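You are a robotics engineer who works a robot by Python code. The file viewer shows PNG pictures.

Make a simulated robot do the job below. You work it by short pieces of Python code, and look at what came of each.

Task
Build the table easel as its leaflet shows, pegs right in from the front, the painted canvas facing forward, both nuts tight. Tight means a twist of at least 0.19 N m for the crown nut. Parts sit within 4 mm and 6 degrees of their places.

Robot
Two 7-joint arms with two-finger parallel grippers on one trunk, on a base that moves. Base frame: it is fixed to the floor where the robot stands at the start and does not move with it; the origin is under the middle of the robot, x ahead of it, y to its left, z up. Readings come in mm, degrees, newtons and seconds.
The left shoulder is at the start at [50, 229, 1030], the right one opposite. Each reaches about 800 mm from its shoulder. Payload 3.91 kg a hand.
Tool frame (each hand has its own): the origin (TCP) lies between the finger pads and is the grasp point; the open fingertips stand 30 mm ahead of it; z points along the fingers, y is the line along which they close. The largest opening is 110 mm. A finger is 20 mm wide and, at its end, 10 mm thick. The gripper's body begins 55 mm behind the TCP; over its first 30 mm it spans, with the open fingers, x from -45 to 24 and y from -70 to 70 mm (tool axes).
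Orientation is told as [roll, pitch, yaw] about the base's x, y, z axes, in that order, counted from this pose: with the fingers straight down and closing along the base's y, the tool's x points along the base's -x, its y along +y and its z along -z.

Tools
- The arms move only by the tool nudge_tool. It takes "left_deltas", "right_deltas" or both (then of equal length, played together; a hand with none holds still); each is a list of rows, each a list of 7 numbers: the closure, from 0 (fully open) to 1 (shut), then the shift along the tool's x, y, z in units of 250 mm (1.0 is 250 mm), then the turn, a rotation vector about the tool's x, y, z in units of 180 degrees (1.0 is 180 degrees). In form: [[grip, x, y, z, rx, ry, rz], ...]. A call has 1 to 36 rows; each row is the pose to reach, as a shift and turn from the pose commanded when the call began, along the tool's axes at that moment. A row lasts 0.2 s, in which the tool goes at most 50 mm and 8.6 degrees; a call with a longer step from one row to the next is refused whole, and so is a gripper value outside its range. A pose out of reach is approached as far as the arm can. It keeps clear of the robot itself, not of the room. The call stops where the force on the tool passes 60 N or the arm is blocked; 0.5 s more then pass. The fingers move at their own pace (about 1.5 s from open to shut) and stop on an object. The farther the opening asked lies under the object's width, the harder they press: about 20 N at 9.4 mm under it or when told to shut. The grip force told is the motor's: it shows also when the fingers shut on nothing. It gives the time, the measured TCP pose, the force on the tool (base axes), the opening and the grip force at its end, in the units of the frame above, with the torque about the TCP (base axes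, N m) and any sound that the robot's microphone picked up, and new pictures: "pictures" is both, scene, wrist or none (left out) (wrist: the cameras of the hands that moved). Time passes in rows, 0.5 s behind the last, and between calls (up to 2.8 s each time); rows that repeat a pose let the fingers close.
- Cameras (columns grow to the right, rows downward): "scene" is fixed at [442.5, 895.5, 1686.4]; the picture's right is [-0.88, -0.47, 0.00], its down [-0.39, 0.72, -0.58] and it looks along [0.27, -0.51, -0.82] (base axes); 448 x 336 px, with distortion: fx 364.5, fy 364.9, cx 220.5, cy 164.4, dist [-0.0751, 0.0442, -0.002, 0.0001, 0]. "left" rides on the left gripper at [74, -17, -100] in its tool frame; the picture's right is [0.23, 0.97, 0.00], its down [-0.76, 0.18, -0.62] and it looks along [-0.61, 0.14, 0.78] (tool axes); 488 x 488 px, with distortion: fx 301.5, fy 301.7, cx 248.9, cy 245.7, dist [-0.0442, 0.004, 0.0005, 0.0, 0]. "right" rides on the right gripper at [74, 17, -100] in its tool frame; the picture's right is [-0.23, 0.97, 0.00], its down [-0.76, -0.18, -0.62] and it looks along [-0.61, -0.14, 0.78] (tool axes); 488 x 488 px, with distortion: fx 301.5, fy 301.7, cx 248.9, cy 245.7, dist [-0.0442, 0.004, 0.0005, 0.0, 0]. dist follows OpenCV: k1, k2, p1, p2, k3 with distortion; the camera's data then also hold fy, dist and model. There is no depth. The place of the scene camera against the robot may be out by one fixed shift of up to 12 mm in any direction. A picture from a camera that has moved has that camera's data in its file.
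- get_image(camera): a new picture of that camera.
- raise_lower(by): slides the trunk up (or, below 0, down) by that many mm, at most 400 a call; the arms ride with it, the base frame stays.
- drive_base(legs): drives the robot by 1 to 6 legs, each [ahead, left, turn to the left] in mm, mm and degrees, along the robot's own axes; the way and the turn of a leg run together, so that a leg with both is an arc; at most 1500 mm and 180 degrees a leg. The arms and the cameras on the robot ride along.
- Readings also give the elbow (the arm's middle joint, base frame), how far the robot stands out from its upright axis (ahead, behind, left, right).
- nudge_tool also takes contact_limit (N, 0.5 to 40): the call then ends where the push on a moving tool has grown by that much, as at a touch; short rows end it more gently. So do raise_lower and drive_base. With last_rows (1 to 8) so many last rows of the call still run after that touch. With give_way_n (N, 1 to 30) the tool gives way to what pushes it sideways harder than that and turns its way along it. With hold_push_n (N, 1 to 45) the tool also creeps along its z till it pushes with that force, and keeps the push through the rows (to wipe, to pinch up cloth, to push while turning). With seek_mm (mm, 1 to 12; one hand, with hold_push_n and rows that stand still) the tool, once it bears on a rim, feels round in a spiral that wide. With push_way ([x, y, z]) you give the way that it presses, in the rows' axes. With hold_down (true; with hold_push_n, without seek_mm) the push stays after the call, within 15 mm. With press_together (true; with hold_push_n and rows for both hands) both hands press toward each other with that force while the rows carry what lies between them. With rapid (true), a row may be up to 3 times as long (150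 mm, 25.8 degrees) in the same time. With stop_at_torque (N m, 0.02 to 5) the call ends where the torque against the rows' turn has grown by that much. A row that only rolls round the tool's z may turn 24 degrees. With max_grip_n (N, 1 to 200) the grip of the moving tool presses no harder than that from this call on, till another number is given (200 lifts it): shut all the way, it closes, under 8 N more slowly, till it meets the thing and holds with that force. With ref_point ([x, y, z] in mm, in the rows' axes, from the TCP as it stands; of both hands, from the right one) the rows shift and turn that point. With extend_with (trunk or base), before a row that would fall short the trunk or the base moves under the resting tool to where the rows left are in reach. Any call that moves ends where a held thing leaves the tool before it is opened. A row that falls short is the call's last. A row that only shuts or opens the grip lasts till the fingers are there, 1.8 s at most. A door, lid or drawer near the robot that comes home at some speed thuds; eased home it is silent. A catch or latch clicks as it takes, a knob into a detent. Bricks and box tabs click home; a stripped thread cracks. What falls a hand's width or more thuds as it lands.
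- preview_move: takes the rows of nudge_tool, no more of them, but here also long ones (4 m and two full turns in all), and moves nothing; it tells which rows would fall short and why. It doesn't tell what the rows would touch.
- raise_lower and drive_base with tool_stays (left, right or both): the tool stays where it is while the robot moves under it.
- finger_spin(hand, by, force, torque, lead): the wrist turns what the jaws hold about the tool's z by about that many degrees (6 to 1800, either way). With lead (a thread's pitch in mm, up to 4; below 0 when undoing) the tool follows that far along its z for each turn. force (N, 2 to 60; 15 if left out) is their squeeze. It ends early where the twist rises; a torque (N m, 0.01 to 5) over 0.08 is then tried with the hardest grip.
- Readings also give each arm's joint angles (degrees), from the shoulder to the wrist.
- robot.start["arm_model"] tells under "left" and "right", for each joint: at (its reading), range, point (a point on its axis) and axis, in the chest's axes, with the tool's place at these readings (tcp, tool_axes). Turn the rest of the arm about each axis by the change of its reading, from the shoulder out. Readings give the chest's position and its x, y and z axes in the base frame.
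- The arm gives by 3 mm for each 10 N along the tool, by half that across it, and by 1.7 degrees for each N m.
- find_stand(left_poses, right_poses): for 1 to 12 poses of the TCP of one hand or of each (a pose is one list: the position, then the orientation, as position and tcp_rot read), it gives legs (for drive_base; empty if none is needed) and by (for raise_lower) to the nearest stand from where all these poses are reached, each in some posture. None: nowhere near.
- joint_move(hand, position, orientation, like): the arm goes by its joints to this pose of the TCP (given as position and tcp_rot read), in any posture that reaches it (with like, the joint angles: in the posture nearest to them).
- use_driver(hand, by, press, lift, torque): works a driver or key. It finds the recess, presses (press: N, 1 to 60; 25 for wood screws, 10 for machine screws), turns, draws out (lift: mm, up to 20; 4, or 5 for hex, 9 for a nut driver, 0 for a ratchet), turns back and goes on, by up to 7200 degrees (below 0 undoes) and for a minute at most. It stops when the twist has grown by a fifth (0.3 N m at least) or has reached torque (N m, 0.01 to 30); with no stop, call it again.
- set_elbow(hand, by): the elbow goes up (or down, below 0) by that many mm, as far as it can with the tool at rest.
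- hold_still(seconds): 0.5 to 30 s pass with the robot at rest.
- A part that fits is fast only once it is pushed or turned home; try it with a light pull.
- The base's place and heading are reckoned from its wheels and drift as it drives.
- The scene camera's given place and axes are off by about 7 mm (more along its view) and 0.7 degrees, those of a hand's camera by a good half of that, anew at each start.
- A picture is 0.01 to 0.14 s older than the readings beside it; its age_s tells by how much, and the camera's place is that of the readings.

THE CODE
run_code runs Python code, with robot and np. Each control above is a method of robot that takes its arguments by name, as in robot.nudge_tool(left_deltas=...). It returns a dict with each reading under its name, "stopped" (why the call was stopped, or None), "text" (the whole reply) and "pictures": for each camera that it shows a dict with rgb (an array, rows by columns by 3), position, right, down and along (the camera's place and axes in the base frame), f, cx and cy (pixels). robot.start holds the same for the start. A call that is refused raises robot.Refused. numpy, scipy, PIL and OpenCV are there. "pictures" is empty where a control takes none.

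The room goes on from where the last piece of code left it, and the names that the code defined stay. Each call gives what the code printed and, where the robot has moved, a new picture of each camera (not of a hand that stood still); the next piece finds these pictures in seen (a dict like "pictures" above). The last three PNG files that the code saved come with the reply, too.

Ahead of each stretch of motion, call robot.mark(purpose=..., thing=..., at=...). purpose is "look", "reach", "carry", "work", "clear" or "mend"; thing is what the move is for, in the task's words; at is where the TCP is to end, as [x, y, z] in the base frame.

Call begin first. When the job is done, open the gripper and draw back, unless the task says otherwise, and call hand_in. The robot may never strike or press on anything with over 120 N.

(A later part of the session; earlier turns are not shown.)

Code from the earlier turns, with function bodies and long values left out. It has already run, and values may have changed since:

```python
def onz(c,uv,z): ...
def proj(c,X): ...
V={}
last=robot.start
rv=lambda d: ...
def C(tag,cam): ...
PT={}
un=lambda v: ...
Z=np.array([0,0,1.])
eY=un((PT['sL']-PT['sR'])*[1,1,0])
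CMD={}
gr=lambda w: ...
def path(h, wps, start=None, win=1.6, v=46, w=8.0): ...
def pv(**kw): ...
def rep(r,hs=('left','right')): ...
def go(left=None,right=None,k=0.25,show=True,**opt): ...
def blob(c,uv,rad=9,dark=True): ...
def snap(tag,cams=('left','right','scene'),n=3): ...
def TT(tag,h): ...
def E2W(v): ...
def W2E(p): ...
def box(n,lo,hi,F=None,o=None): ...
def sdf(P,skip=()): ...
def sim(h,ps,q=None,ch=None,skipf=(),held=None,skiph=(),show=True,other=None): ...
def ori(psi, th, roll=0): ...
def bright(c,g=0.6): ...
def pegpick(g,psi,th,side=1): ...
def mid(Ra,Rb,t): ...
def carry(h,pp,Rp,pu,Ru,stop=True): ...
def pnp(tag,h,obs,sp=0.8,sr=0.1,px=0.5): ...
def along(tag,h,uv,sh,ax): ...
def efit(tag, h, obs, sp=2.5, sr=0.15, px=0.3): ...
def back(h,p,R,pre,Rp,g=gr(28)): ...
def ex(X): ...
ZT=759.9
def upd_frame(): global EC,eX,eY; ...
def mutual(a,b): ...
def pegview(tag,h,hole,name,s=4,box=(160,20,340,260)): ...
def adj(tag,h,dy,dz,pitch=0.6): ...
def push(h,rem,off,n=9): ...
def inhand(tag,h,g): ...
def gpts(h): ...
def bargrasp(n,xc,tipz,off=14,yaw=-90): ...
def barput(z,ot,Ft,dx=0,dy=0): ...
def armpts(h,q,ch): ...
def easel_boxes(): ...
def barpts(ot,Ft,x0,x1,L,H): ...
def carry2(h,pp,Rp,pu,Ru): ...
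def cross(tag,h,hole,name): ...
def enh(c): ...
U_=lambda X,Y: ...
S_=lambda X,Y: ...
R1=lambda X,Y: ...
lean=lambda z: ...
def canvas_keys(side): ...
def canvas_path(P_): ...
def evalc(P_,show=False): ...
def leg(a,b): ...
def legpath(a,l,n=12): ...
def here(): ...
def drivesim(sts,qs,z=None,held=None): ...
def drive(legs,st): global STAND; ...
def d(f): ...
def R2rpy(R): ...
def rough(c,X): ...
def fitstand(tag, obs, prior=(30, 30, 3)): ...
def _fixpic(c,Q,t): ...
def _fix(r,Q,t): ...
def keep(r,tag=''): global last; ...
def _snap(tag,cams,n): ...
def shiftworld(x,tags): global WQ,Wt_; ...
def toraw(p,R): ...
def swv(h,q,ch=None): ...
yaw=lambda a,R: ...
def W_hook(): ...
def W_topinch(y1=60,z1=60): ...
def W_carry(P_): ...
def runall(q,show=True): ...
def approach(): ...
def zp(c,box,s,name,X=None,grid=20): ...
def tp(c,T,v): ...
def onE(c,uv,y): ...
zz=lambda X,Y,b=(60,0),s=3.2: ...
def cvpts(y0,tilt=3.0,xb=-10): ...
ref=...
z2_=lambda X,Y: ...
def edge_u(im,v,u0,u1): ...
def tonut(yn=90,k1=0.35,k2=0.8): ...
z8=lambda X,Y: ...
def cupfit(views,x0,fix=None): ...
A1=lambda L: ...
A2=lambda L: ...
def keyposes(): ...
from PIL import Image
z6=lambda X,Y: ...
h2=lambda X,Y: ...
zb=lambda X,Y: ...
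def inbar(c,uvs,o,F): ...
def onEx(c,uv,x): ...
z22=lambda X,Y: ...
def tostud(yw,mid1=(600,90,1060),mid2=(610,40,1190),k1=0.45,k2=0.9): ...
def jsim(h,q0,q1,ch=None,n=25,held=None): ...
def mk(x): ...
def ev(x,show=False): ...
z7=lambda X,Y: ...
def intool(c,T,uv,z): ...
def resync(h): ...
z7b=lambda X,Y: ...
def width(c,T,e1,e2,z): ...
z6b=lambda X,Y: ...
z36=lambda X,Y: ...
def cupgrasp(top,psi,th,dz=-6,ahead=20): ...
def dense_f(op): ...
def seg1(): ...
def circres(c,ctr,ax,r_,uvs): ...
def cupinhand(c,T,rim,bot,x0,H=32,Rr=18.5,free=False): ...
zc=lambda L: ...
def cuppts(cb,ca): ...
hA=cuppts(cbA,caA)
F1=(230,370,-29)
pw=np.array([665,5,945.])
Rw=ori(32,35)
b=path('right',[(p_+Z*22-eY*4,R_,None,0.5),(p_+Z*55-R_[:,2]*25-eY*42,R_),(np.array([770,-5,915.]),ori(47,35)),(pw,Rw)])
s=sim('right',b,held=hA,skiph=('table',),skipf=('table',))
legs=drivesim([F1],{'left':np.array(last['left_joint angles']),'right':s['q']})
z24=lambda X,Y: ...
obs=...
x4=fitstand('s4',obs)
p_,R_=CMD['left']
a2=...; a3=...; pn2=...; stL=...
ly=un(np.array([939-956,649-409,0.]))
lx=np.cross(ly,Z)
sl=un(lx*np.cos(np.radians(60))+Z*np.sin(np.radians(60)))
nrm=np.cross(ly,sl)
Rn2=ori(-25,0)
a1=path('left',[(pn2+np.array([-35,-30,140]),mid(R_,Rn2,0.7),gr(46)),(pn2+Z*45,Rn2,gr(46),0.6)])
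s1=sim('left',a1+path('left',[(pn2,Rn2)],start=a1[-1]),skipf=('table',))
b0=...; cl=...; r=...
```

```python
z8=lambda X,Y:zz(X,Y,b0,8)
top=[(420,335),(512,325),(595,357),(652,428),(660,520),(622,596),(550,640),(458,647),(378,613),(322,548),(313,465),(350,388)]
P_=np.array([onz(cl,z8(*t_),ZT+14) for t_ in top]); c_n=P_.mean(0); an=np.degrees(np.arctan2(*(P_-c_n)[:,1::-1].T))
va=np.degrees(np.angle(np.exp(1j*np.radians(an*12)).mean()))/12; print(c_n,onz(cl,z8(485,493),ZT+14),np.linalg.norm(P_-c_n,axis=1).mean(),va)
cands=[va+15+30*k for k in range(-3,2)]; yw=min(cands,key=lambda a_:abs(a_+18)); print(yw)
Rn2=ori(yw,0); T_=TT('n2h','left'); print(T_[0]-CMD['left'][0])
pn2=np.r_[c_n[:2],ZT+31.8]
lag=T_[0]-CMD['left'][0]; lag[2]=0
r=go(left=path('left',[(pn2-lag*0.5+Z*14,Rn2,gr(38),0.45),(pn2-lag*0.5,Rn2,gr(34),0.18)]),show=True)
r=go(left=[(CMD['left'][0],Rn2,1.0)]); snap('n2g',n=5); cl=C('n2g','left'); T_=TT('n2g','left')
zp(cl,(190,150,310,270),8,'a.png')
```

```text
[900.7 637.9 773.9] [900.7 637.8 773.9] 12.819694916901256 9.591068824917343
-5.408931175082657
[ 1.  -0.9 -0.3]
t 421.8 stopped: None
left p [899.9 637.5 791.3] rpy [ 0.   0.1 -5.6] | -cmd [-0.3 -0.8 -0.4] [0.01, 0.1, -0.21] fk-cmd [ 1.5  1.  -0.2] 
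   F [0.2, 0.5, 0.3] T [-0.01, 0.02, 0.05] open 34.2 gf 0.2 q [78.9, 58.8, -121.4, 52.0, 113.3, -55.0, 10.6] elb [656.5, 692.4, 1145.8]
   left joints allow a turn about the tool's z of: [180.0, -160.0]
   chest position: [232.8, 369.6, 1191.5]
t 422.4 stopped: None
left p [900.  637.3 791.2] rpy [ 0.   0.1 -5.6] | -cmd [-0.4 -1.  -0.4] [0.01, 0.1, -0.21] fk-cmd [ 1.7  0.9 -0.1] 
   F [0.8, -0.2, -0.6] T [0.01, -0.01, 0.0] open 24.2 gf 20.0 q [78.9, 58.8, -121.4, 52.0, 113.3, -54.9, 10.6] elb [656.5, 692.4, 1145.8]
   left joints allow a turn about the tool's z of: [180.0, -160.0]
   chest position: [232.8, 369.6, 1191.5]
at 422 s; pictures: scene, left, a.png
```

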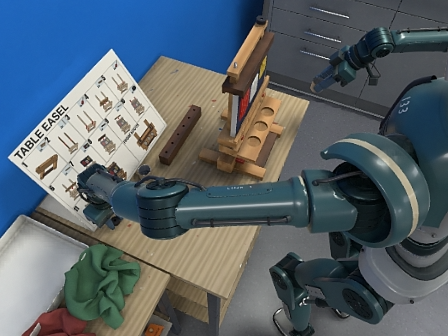

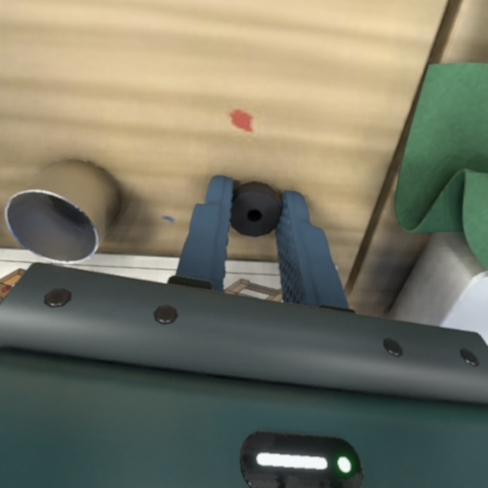

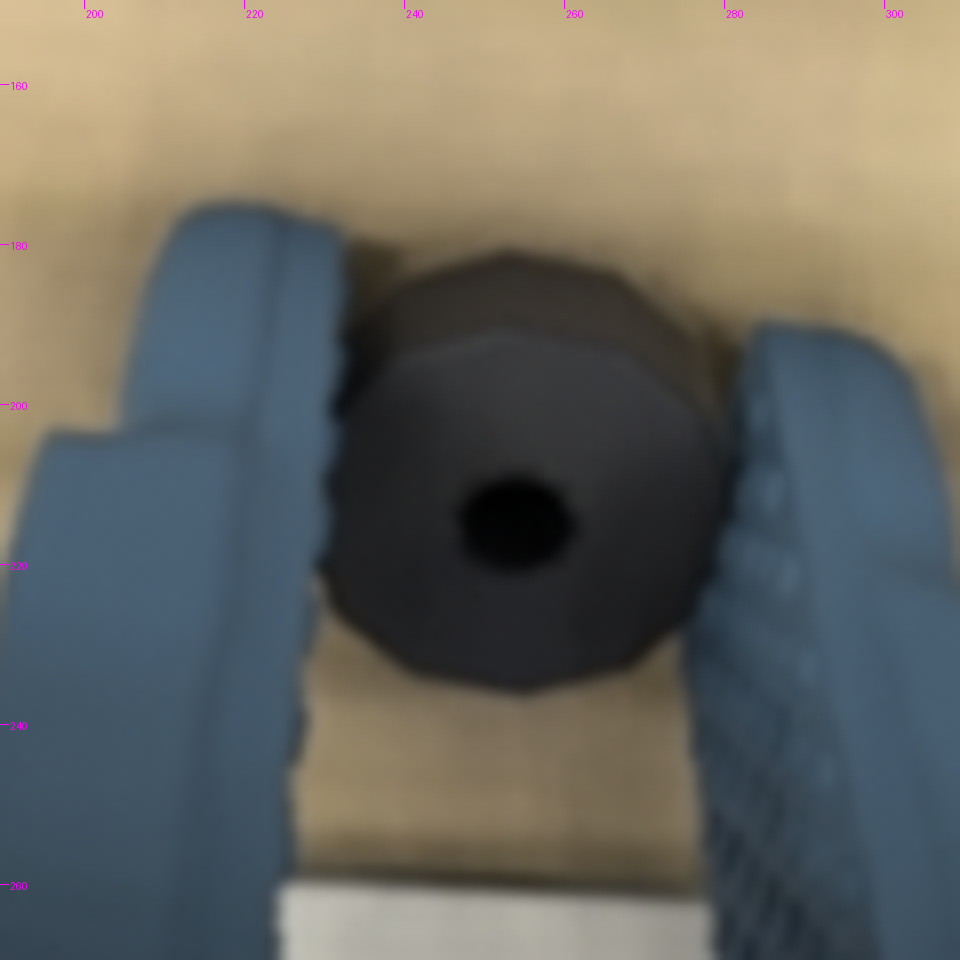

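```python
for z_ in (17.5,19,20.5):
    c_=intool(cl,T_,zz(516,524,(190,150),8),z_); print(z_,c_.round(2),[np.linalg.norm(intool(cl,T_,zz(*t_,(190,150),8),z_)-c_).round(2) for t_ in ((512,327),(523,695),(405,355),(632,668),(412,675),(622,352))])
nutL=intool(cl,T_,zz(516,524,(190,150),8),17.8); nutL[2]=31.6
p_,R_=CMD['left']; Rs=ori(-15,0); ps=stL+Z*26-Rs@nutL
a3=path('left',[(p_+Z*30,R_,1,0.5),(np.array([820,590,1000.]),R_),(np.array([745,470,ps[2]-5]),Rs),(ps+np.array([0,50,6]),Rs),(ps,Rs,None,0.3)])
s3=sim('left',a3,skipf=('table',)); r=pv(left=a3)
if 'every row' in r['text']:
    robot.mark(purpose='carry',thing='second nut',at=toraw(stL-Rs@nutL,Rs)[0])
    r=go(left=a3); snap('n2o',n=6); cl=C('n2o','left'); T_=TT('n2o','left')
    zp(cl,(190,110,310,250),7,'a.png',[stL,stL-13*Z,T_[0]+T_[1]@nutL])
    cs=C('n2o','scene'); zp(cs,(200,0,300,110),8,'c.png',[stL])
```

```text
17.5 [-0.6 -0.  17.5] [np.float64(12.97), np.float64(12.57), np.float64(12.88), np.float64(12.75), np.float64(12.7), np.float64(12.8)]
19 [-1.5  0.2 19. ] [np.float64(13.13), np.float64(12.73), np.float64(13.04), np.float64(12.91), np.float64(12.86), np.float64(12.96)]
20.5 [-2.5  0.5 20.5] [np.float64(13.29), np.float64(12.89), np.float64(13.2), np.float64(13.07), np.float64(13.01), np.float64(13.12)]
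left 19 rows err 0.0 margin 8 (j6 row 11) arm (131.4, 'leaf', 6, 0) hand (33.6, 'leaf', 141, 0) fing (21.0, 'leaf', 10, 0) held None qend [127, 38, -104, 92, 119, -99, 67]
19 rows: every row is in reach
t 426.5 stopped: None
left p [ 712.3  311.7 1209.8] rpy [  0.1   0.  -14.8] | -cmd [ 2.4 -1.  -1.7] [0.1, -0.03, 0.19] fk-cmd [ 2.8 -0.7 -1.1] 
   F [-0.9, 0.1, -0.7] T [-0.04, 0.04, 0.01] open 24.1 gf 20.1 q [124.8, 38.2, -100.5, 91.5, 117.5, -100.7, 67.4] elb [651.7, 598.5, 1336.2]
   left joints allow a turn about the tool's z of: [240.0, -120.0]
   chest position: [232.9, 368.4, 1192.7]
at 427 s; pictures: scene, left, a.png, c.png
```

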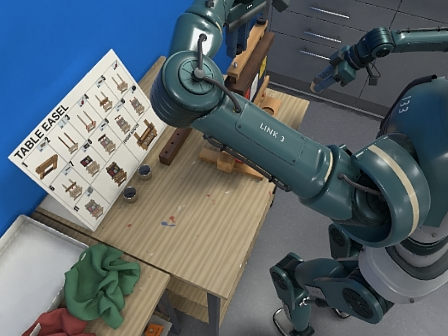

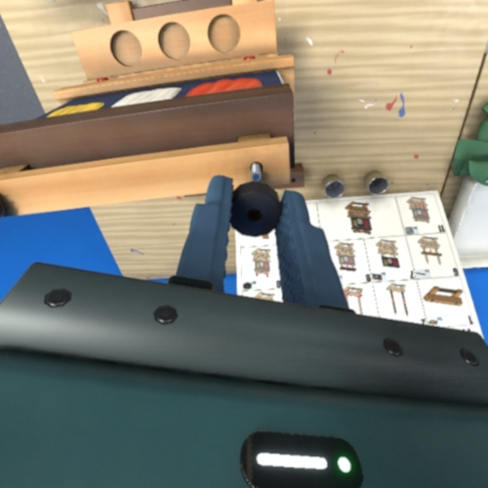

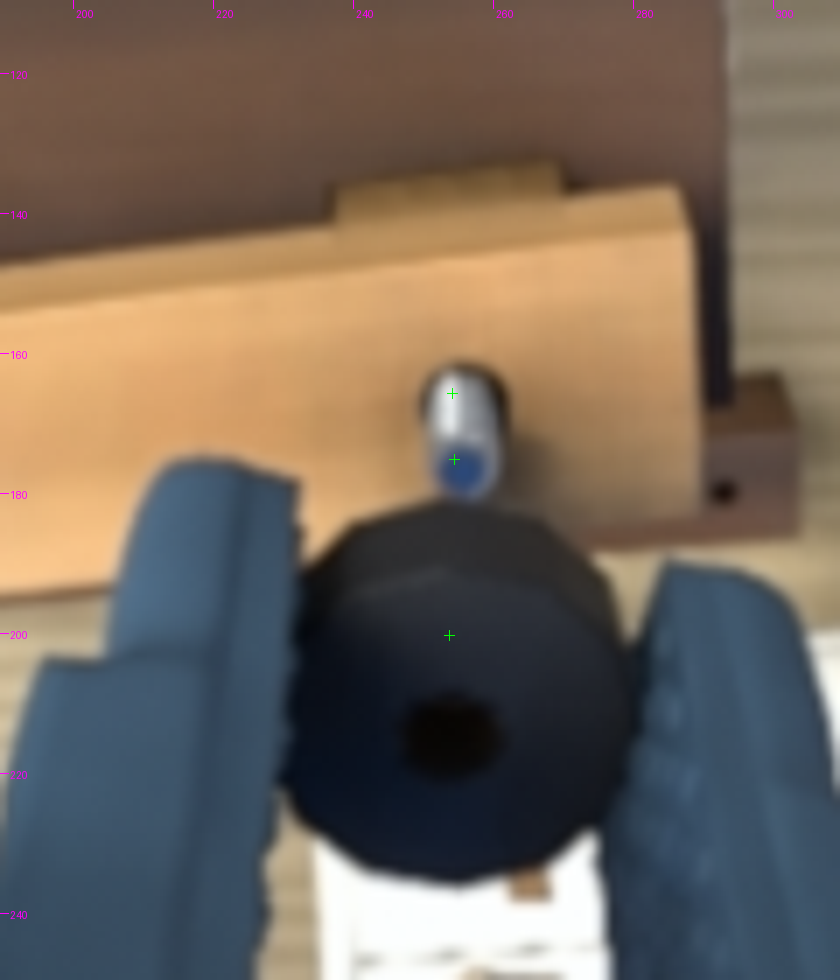

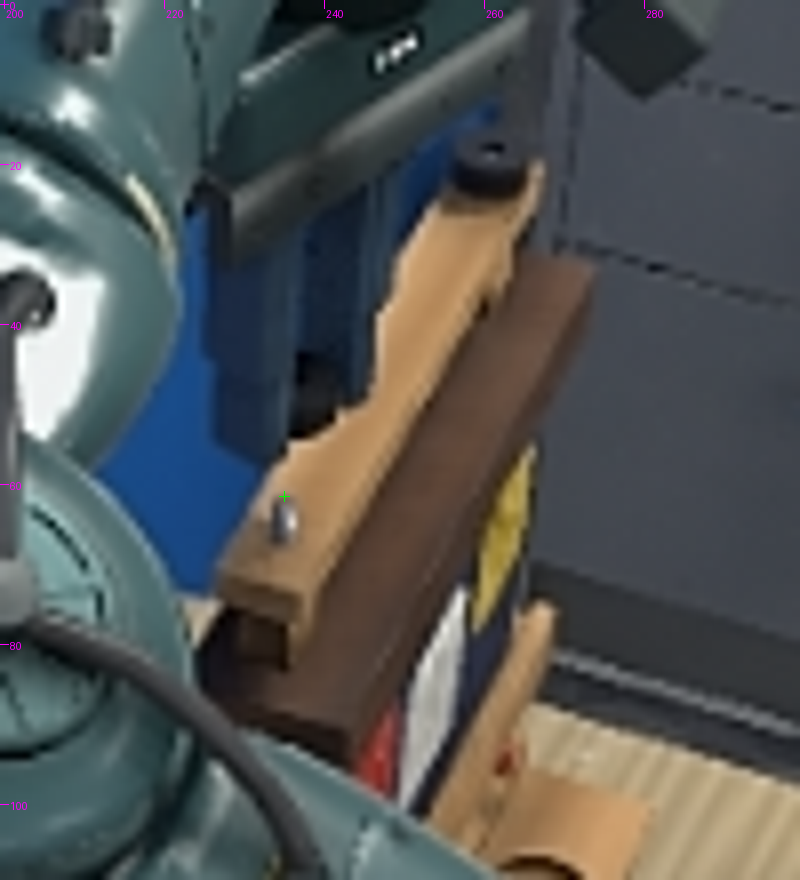

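```python
zt=W2E(T_[0])[2]-394; print('TCP E',W2E(T_[0]))
tip=intool(cl,T_,z7(461,469),zt); base=intool(cl,T_,z7(464,403),zt+13); print(tip.round(2),base.round(2),nutL.round(2))
p_,R_=CMD['left']; dlt=R_@np.r_[((tip+base)/2-nutL)[:2],0]; print(dlt)
r=go(left=path('left',[(p_+dlt-Z*20,R_,None,0.12),(p_+dlt-Z*36,R_,None,0.035)]),contact_limit=3,k=0)
snap('n2t',n=6); cl=C('n2t','left'); T_=TT('n2t','left'); print('TCP E',W2E(T_[0]))
zp(cl,(190,130,310,270),7,'a.png')
cs=C('n2t','scene'); zp(cs,(210,35,260,85),16,'c.png',[stL])
```

```text
TCP E [ -1.8  88.7 450.6]
[ 0.6  1.  56.6] [ 0.7  1.5 69.6] [-0.8  0.  31.6]
[-1.1  1.5  0. ]
t 430.2 stopped: stopped in row 16 (left hand): the force on the tool changed by as much as was asked; the commanded pose now lies on the row's line, as far along as the tool got
left p [ 710.2  313.2 1176.6] rpy [  0.1   0.  -14.8] | -cmd [ 0.7 -0.8  1.5] [0.08, -0.02, 0.14] fk-cmd [2.1 0.2 2.2] 
   F [-0.1, -0.1, 0.3] T [0.01, -0.03, -0.01] open 23.9 gf 19.7 q [122.9, 40.1, -102.7, 96.0, 115.6, -96.4, 68.6] elb [657.8, 608.8, 1328.1]
   left joints allow a turn about the tool's z of: [240.0, -120.0]
   chest position: [232.8, 368.5, 1193.1]
   stopped in row 16 (left hand): the force on the tool changed by as much as was asked; the commanded pose now lies on the row's line, as far along as the tool got
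TCP E [ -2.9  90.7 416.6]
at 430 s; pictures: scene, left, a.png, c.png
```

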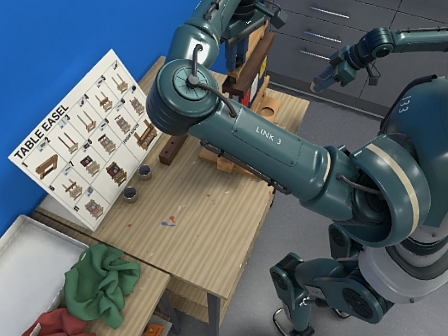

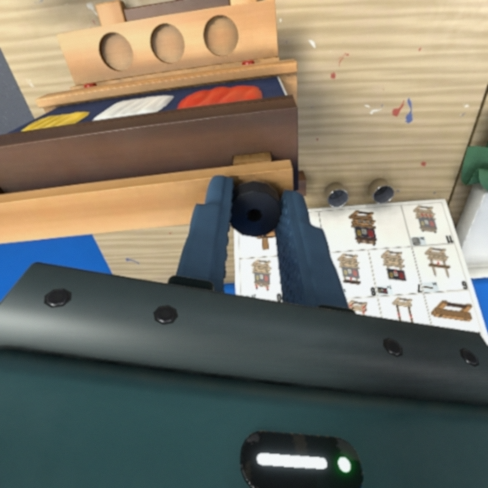

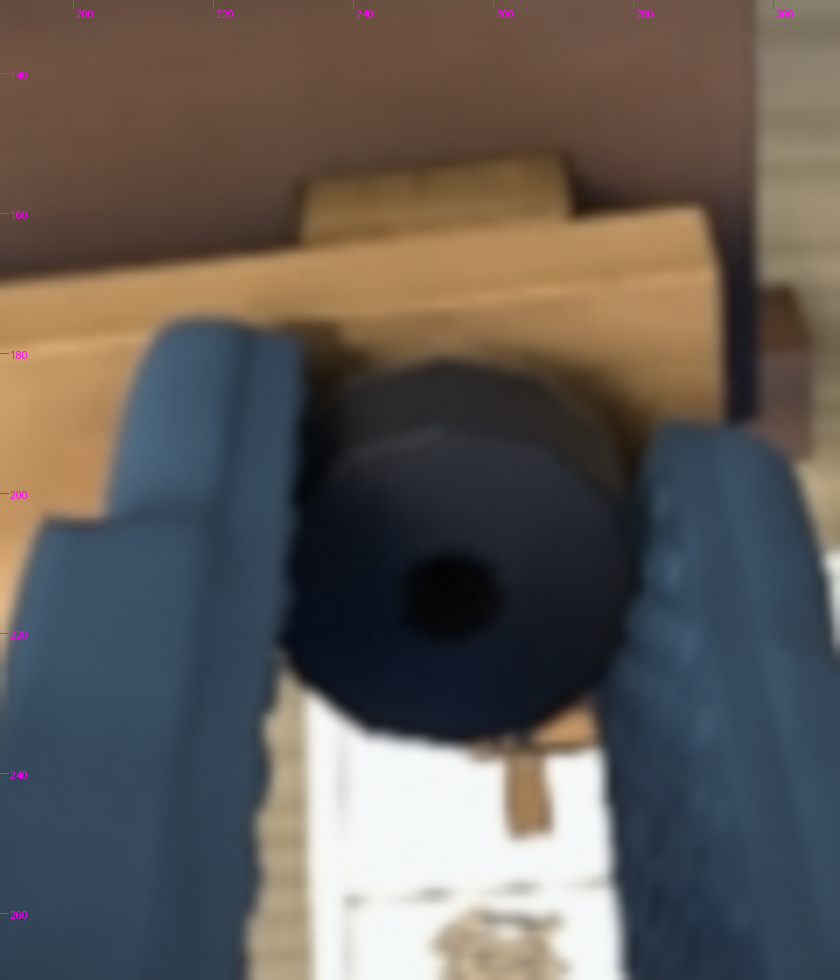

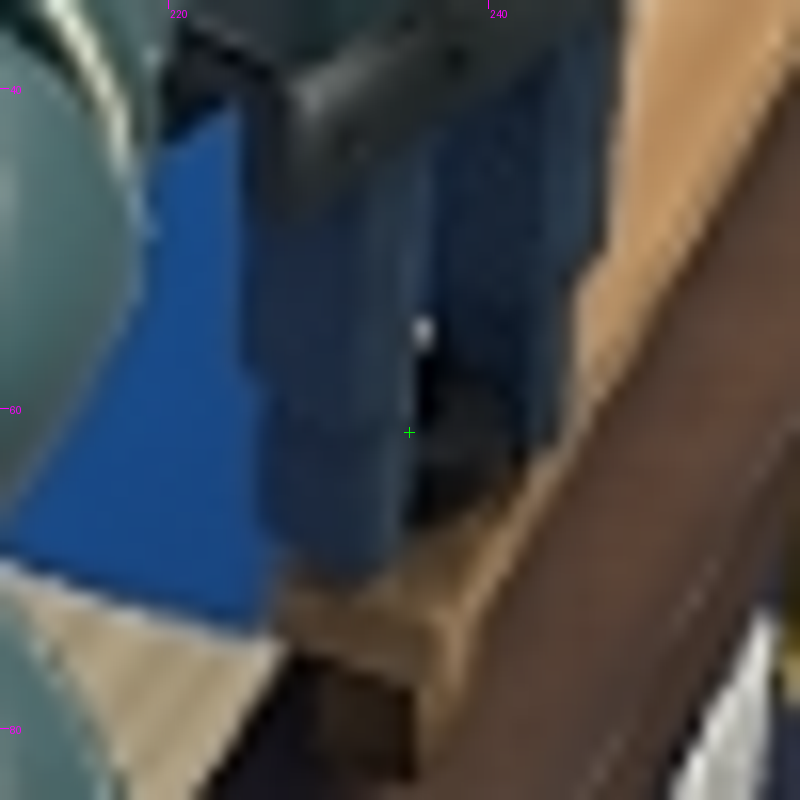

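```python
p_,R_=CMD['left']; pc2=p_+R_@np.array([-0.8,0,0])+Z*1.5
robot.mark(purpose='work',thing='second nut: screw it down tight',at=toraw(pc2-Z*5,R_)[0])
r=go(left=[(p_,R_,gr(31)),(pc2,R_,gr(31))],k=0,show=False)
r=keep(robot.finger_spin(hand='left',by=1800,force=12,torque=0.26,lead=1.0)); resync('left'); rep(r,('left',))
snap('n2w',n=6); cl=C('n2w','left'); T_=TT('n2w','left'); print('TCP E',W2E(T_[0]))
zp(cl,(190,130,310,270),7,'a.png')
cs=C('n2w','scene'); zp(cs,(200,0,300,150),7,'c.png',ref)
```

```text
t 490.2 stopped: None
left p [ 710.   311.9 1175.4] rpy [ -0.1  -0.1 125. ] | -cmd [-1.2  0.2 -0.4] [0.03, -0.02, -0.04] fk-cmd [ 1.2 -0.2  0.4] 
   F [-0.1, -0.3, 0.2] T [0.02, -0.0, 0.04] open 38.8 gf 0.1 q [98.2, 38.3, -68.8, 95.5, 99.8, -115.4, -145.5] elb [689.0, 580.3, 1233.3]
   chest position: [232.8, 367.1, 1191.3]
   fingers rolled: 1120.0
   strokes: 7
TCP E [ -2.7  89.  415.8]
at 490 s; pictures: scene, left, a.png, c.png
```

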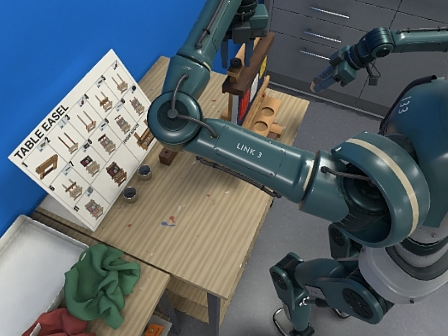

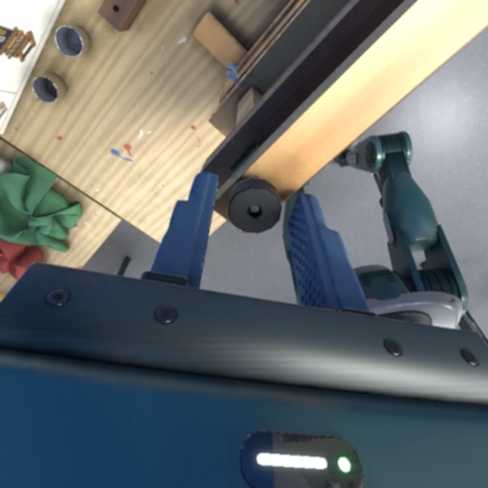

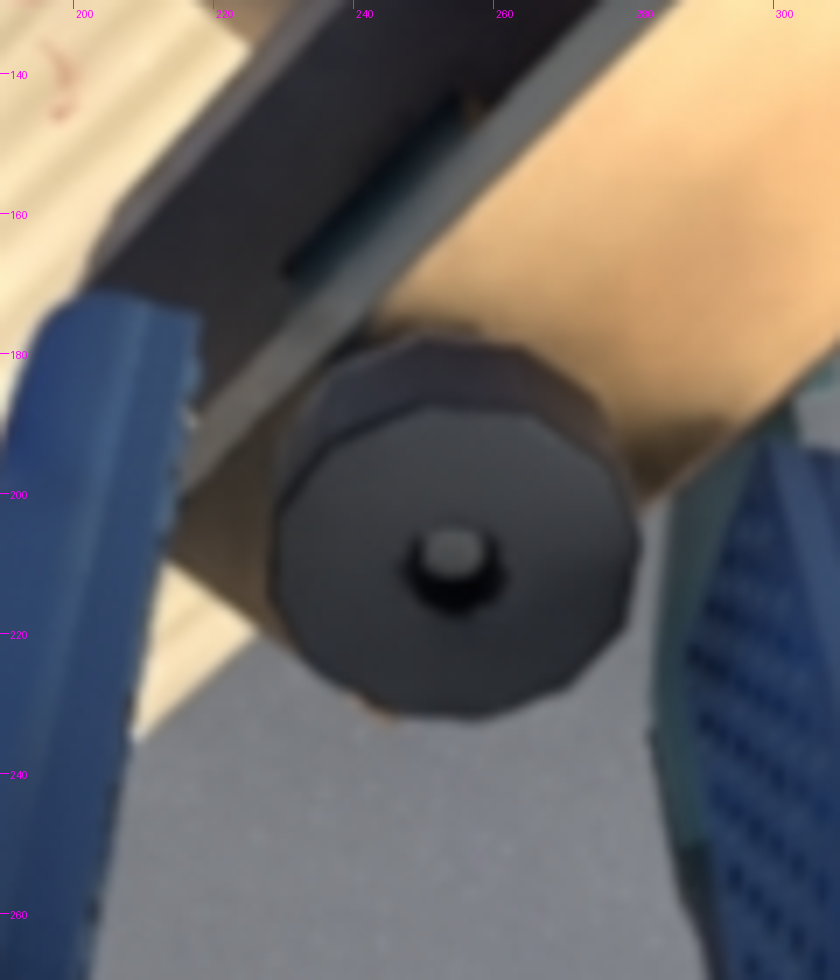

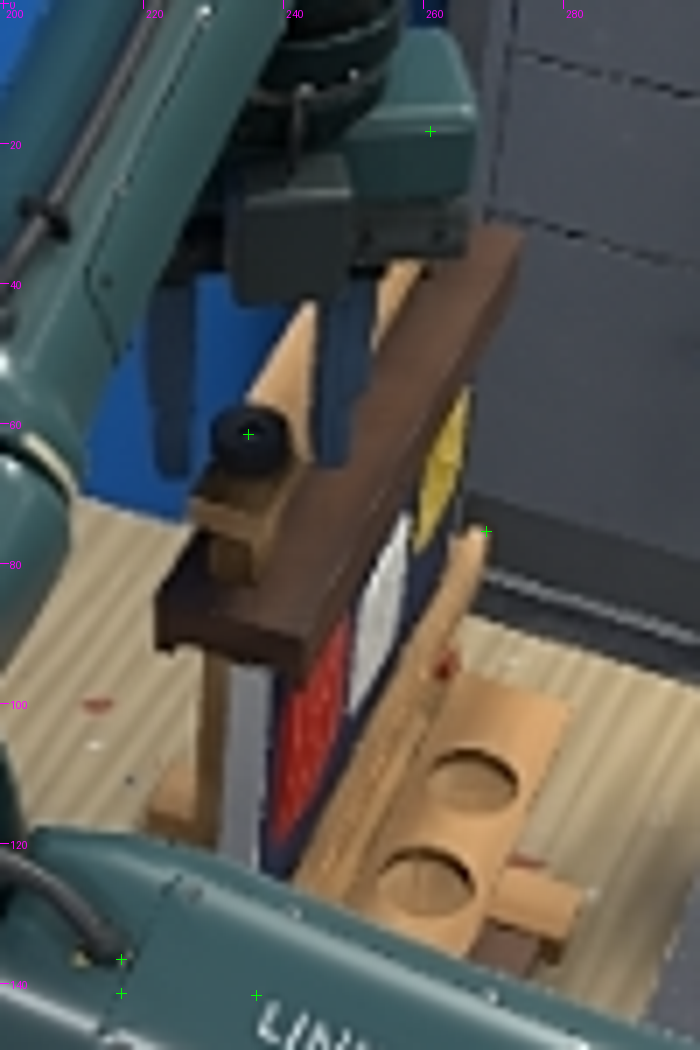

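```python
ims=[]
for t_ in ('cv8','crh','n1o','n1s','n1w','n1x','s4','n2o','n2w'):
    im=V[t_]['scene']['rgb'][80:150,235:285]; ims.append(np.array(Image.fromarray(im).resize((400,560),Image.BICUBIC)))
rows=[np.hstack(ims[:3]),np.hstack(ims[3:6]),np.hstack(ims[6:9])]
Image.fromarray(np.vstack([r_[:330] for r_ in rows])).save('a.png')
A_=[np.array(Image.fromarray(V[t_]['right']['rgb'][110:290,290:488]).resize((792,720),Image.BICUBIC)) for t_ in ('s4','n2w')]
Image.fromarray(np.hstack(A_)).save('b.png')
```

```text
at 490 s; pictures: a.png, b.png
```

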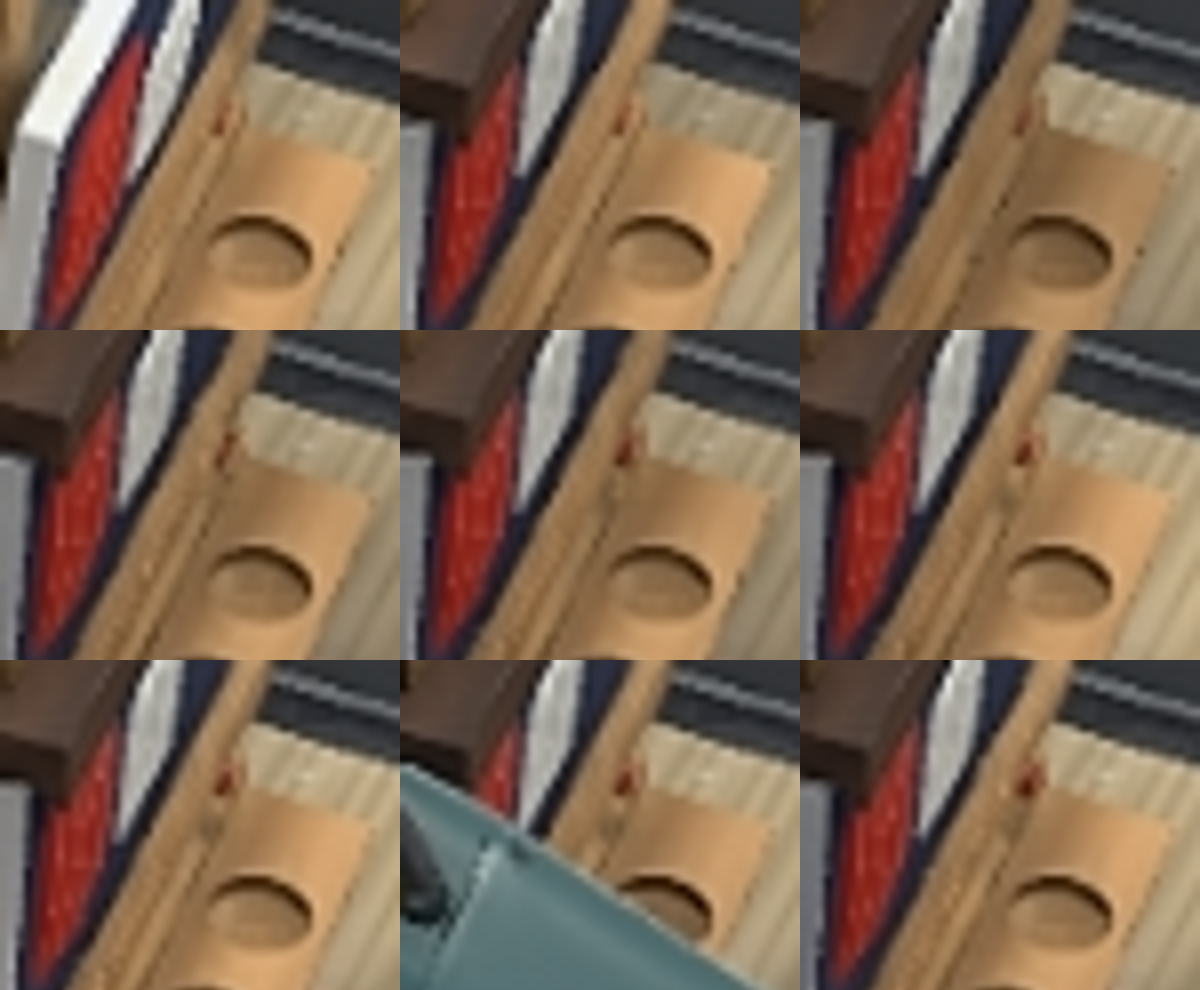

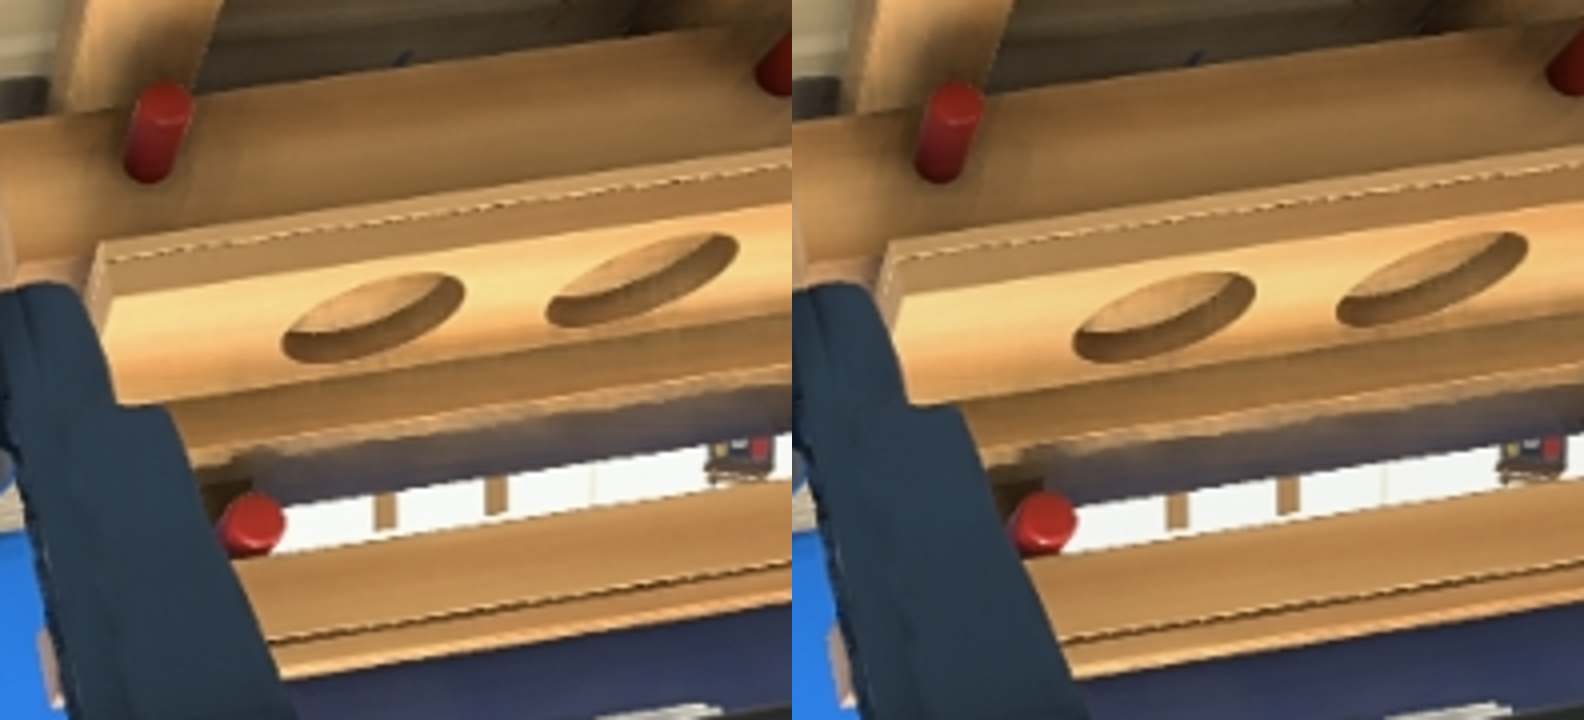

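```python
r=keep(robot.finger_spin(hand='left',by=1080,force=12,torque=0.26,lead=1.0)); resync('left'); rep(r,('left',))
snap('n2x',n=6); cl=C('n2x','left'); T_=TT('n2x','left'); print('TCP E',W2E(T_[0]))
zp(cl,(190,130,310,270),7,'a.png')
cs=C('n2x','scene'); zp(cs,(200,0,300,150),7,'c.png',ref)
```

```text
t 535.0 stopped: the twist at the wrist rose to the torque asked for
left p [ 711.9  312.6 1173.4] rpy [ -0.2   0.1 179.4] | -cmd [-0.4  0.3 -0.6] [0.02, -0.02, 0.03] fk-cmd [ 0.4 -0.3  0.6] 
   F [-0.4, -0.8, 0.7] T [0.01, -0.04, 0.0] open 37.4 gf 0.1 q [97.0, 38.1, -67.4, 95.7, 98.9, -116.2, -91.1] elb [689.4, 581.2, 1229.7]
   chest position: [232.8, 367.1, 1191.3]
   fingers rolled: 481.0
   strokes: 5
   stopped: the twist at the wrist rose to the torque asked for
TCP E [ -2.   89.5 414. ]
at 535 s; pictures: scene, left, a.png, c.png
```

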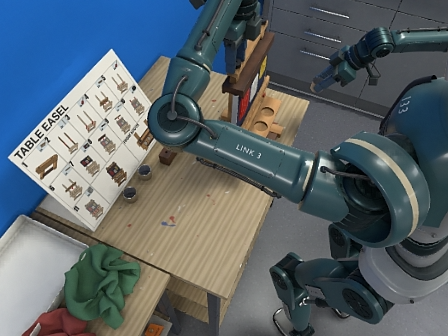

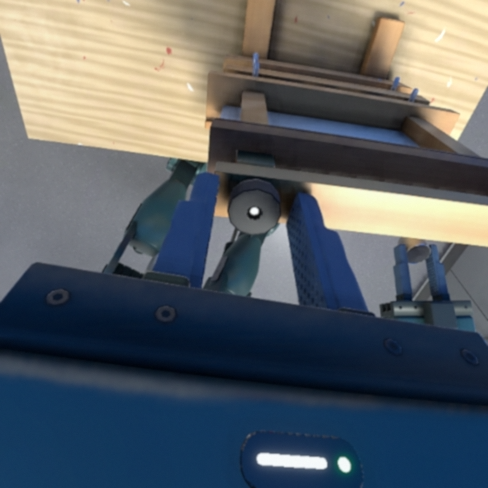

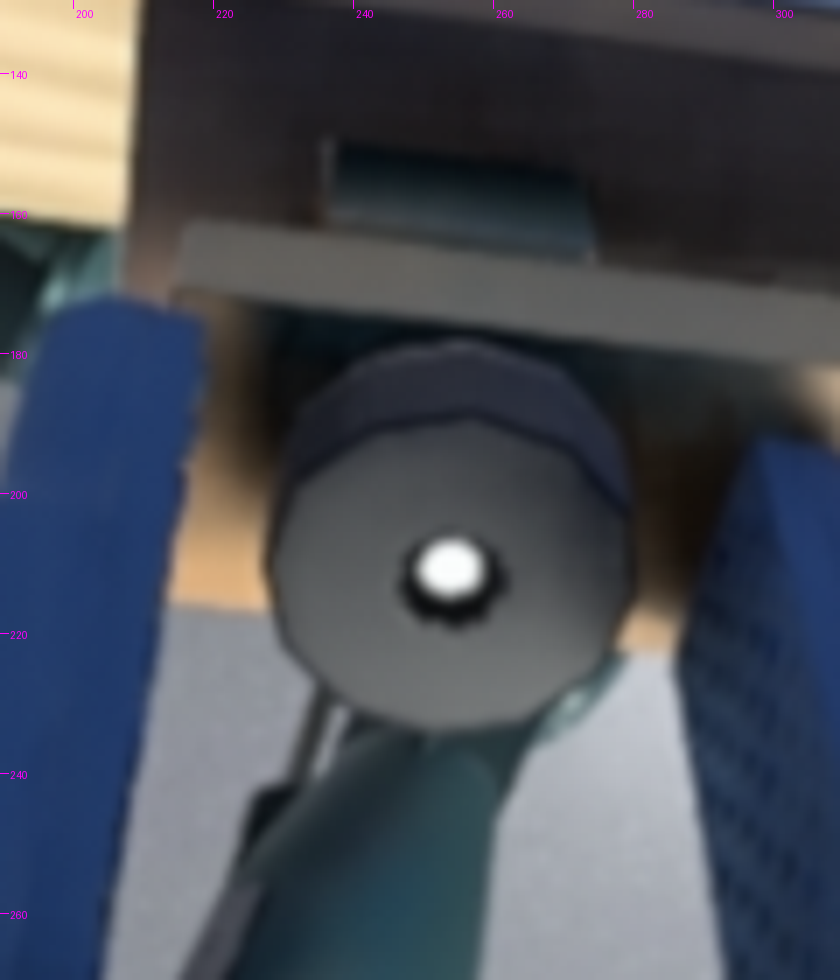

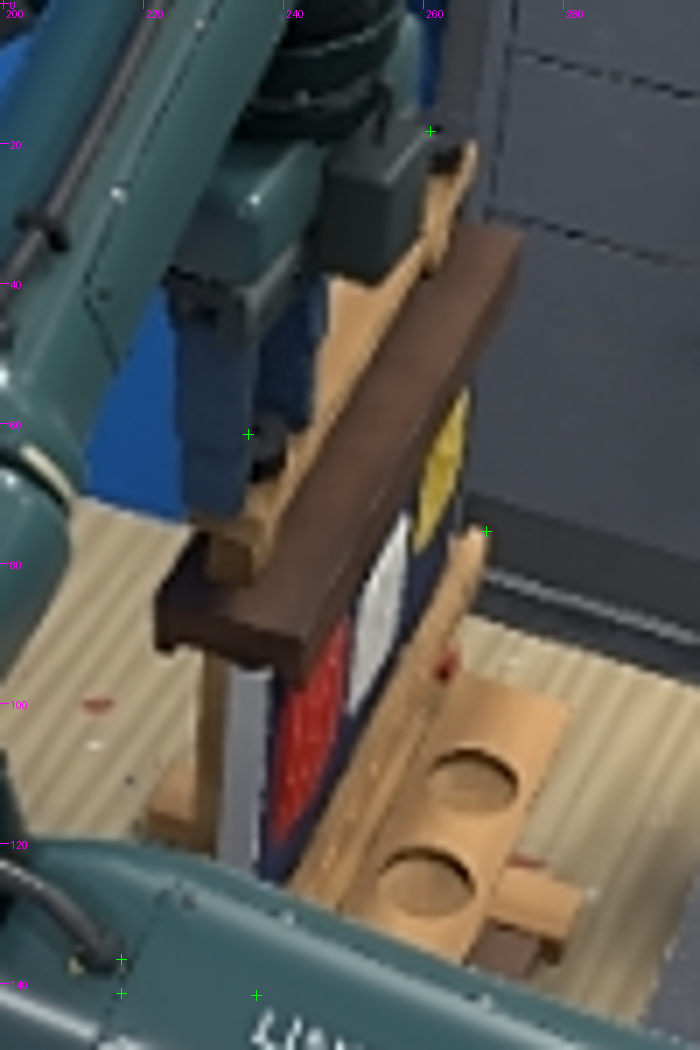

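```python
snap('n2x',n=10); cl=C('n2x','left')
pts=[E2W((x_,y_,z_)) for x_,z_ in ((36.3,152),(36.5,97)) for y_ in (-90.3,89.8)]
zp(cl,(200,30,460,140),4.6,'a.png',pts)
zp(cl,(225,35,285,95),14,'b.png',pts)
zp(cl,(375,60,435,120),14,'c.png',pts)
```

```text
at 535 s; pictures: a.png, b.png, c.png
```

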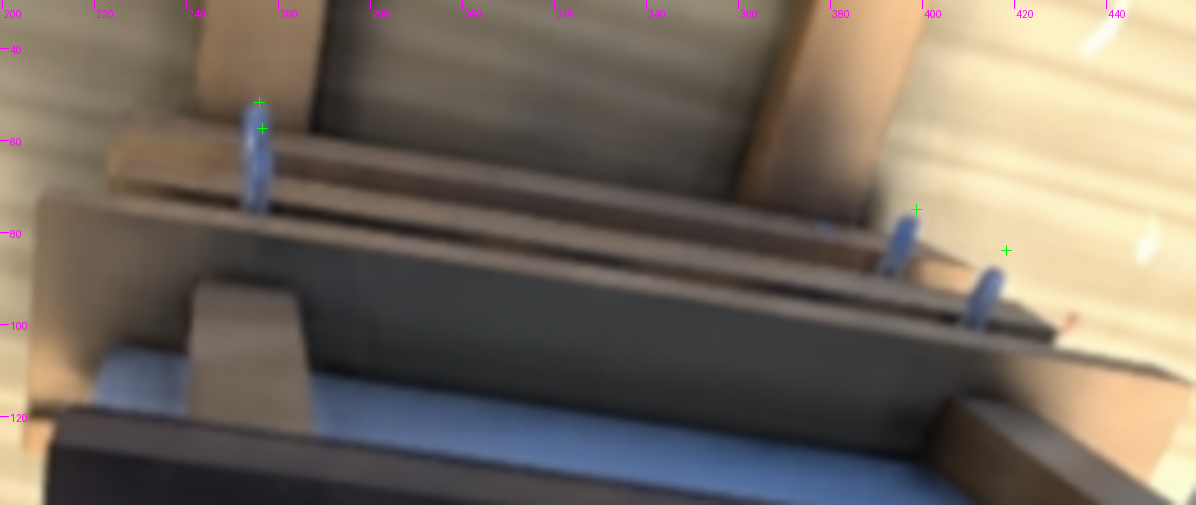

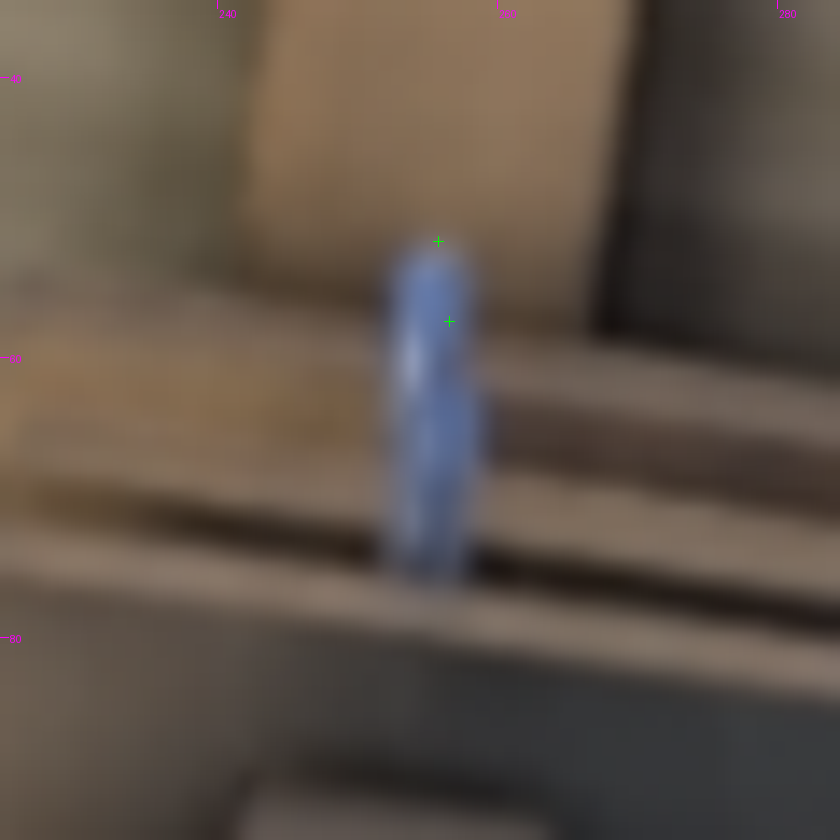

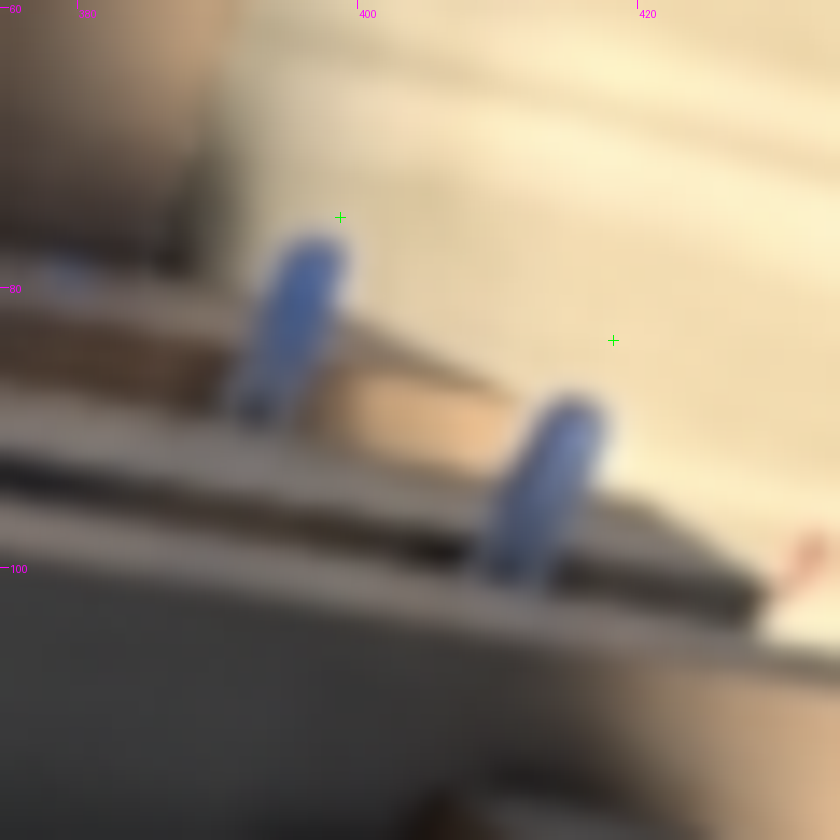

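```python
cr=C('n2x','right'); TA=TT('n2x','right')
zp(cr,(170,110,340,280),5,'a.png')
tN=rv(eY*-2.6)@Z
def recring(y_,x_=-62.0,z_=113.6,r_=19.75,n=12):
    e1=np.cross(eY,tN); return [E2W((x_,y_,z_))+r_*(np.cos(t)*e1+np.sin(t)*eY) for t in np.linspace(0,2*np.pi,n,endpoint=False)]
zp(cr,(350,155,488,215),8,'b.png',recring(-62)+recring(0))
c5=C('n2t','left'); zp(c5,(90,5,250,85),7,'c.png',recring(-62)+recring(0)+recring(62))
```

```text
at 535 s; pictures: a.png, b.png, c.png
```

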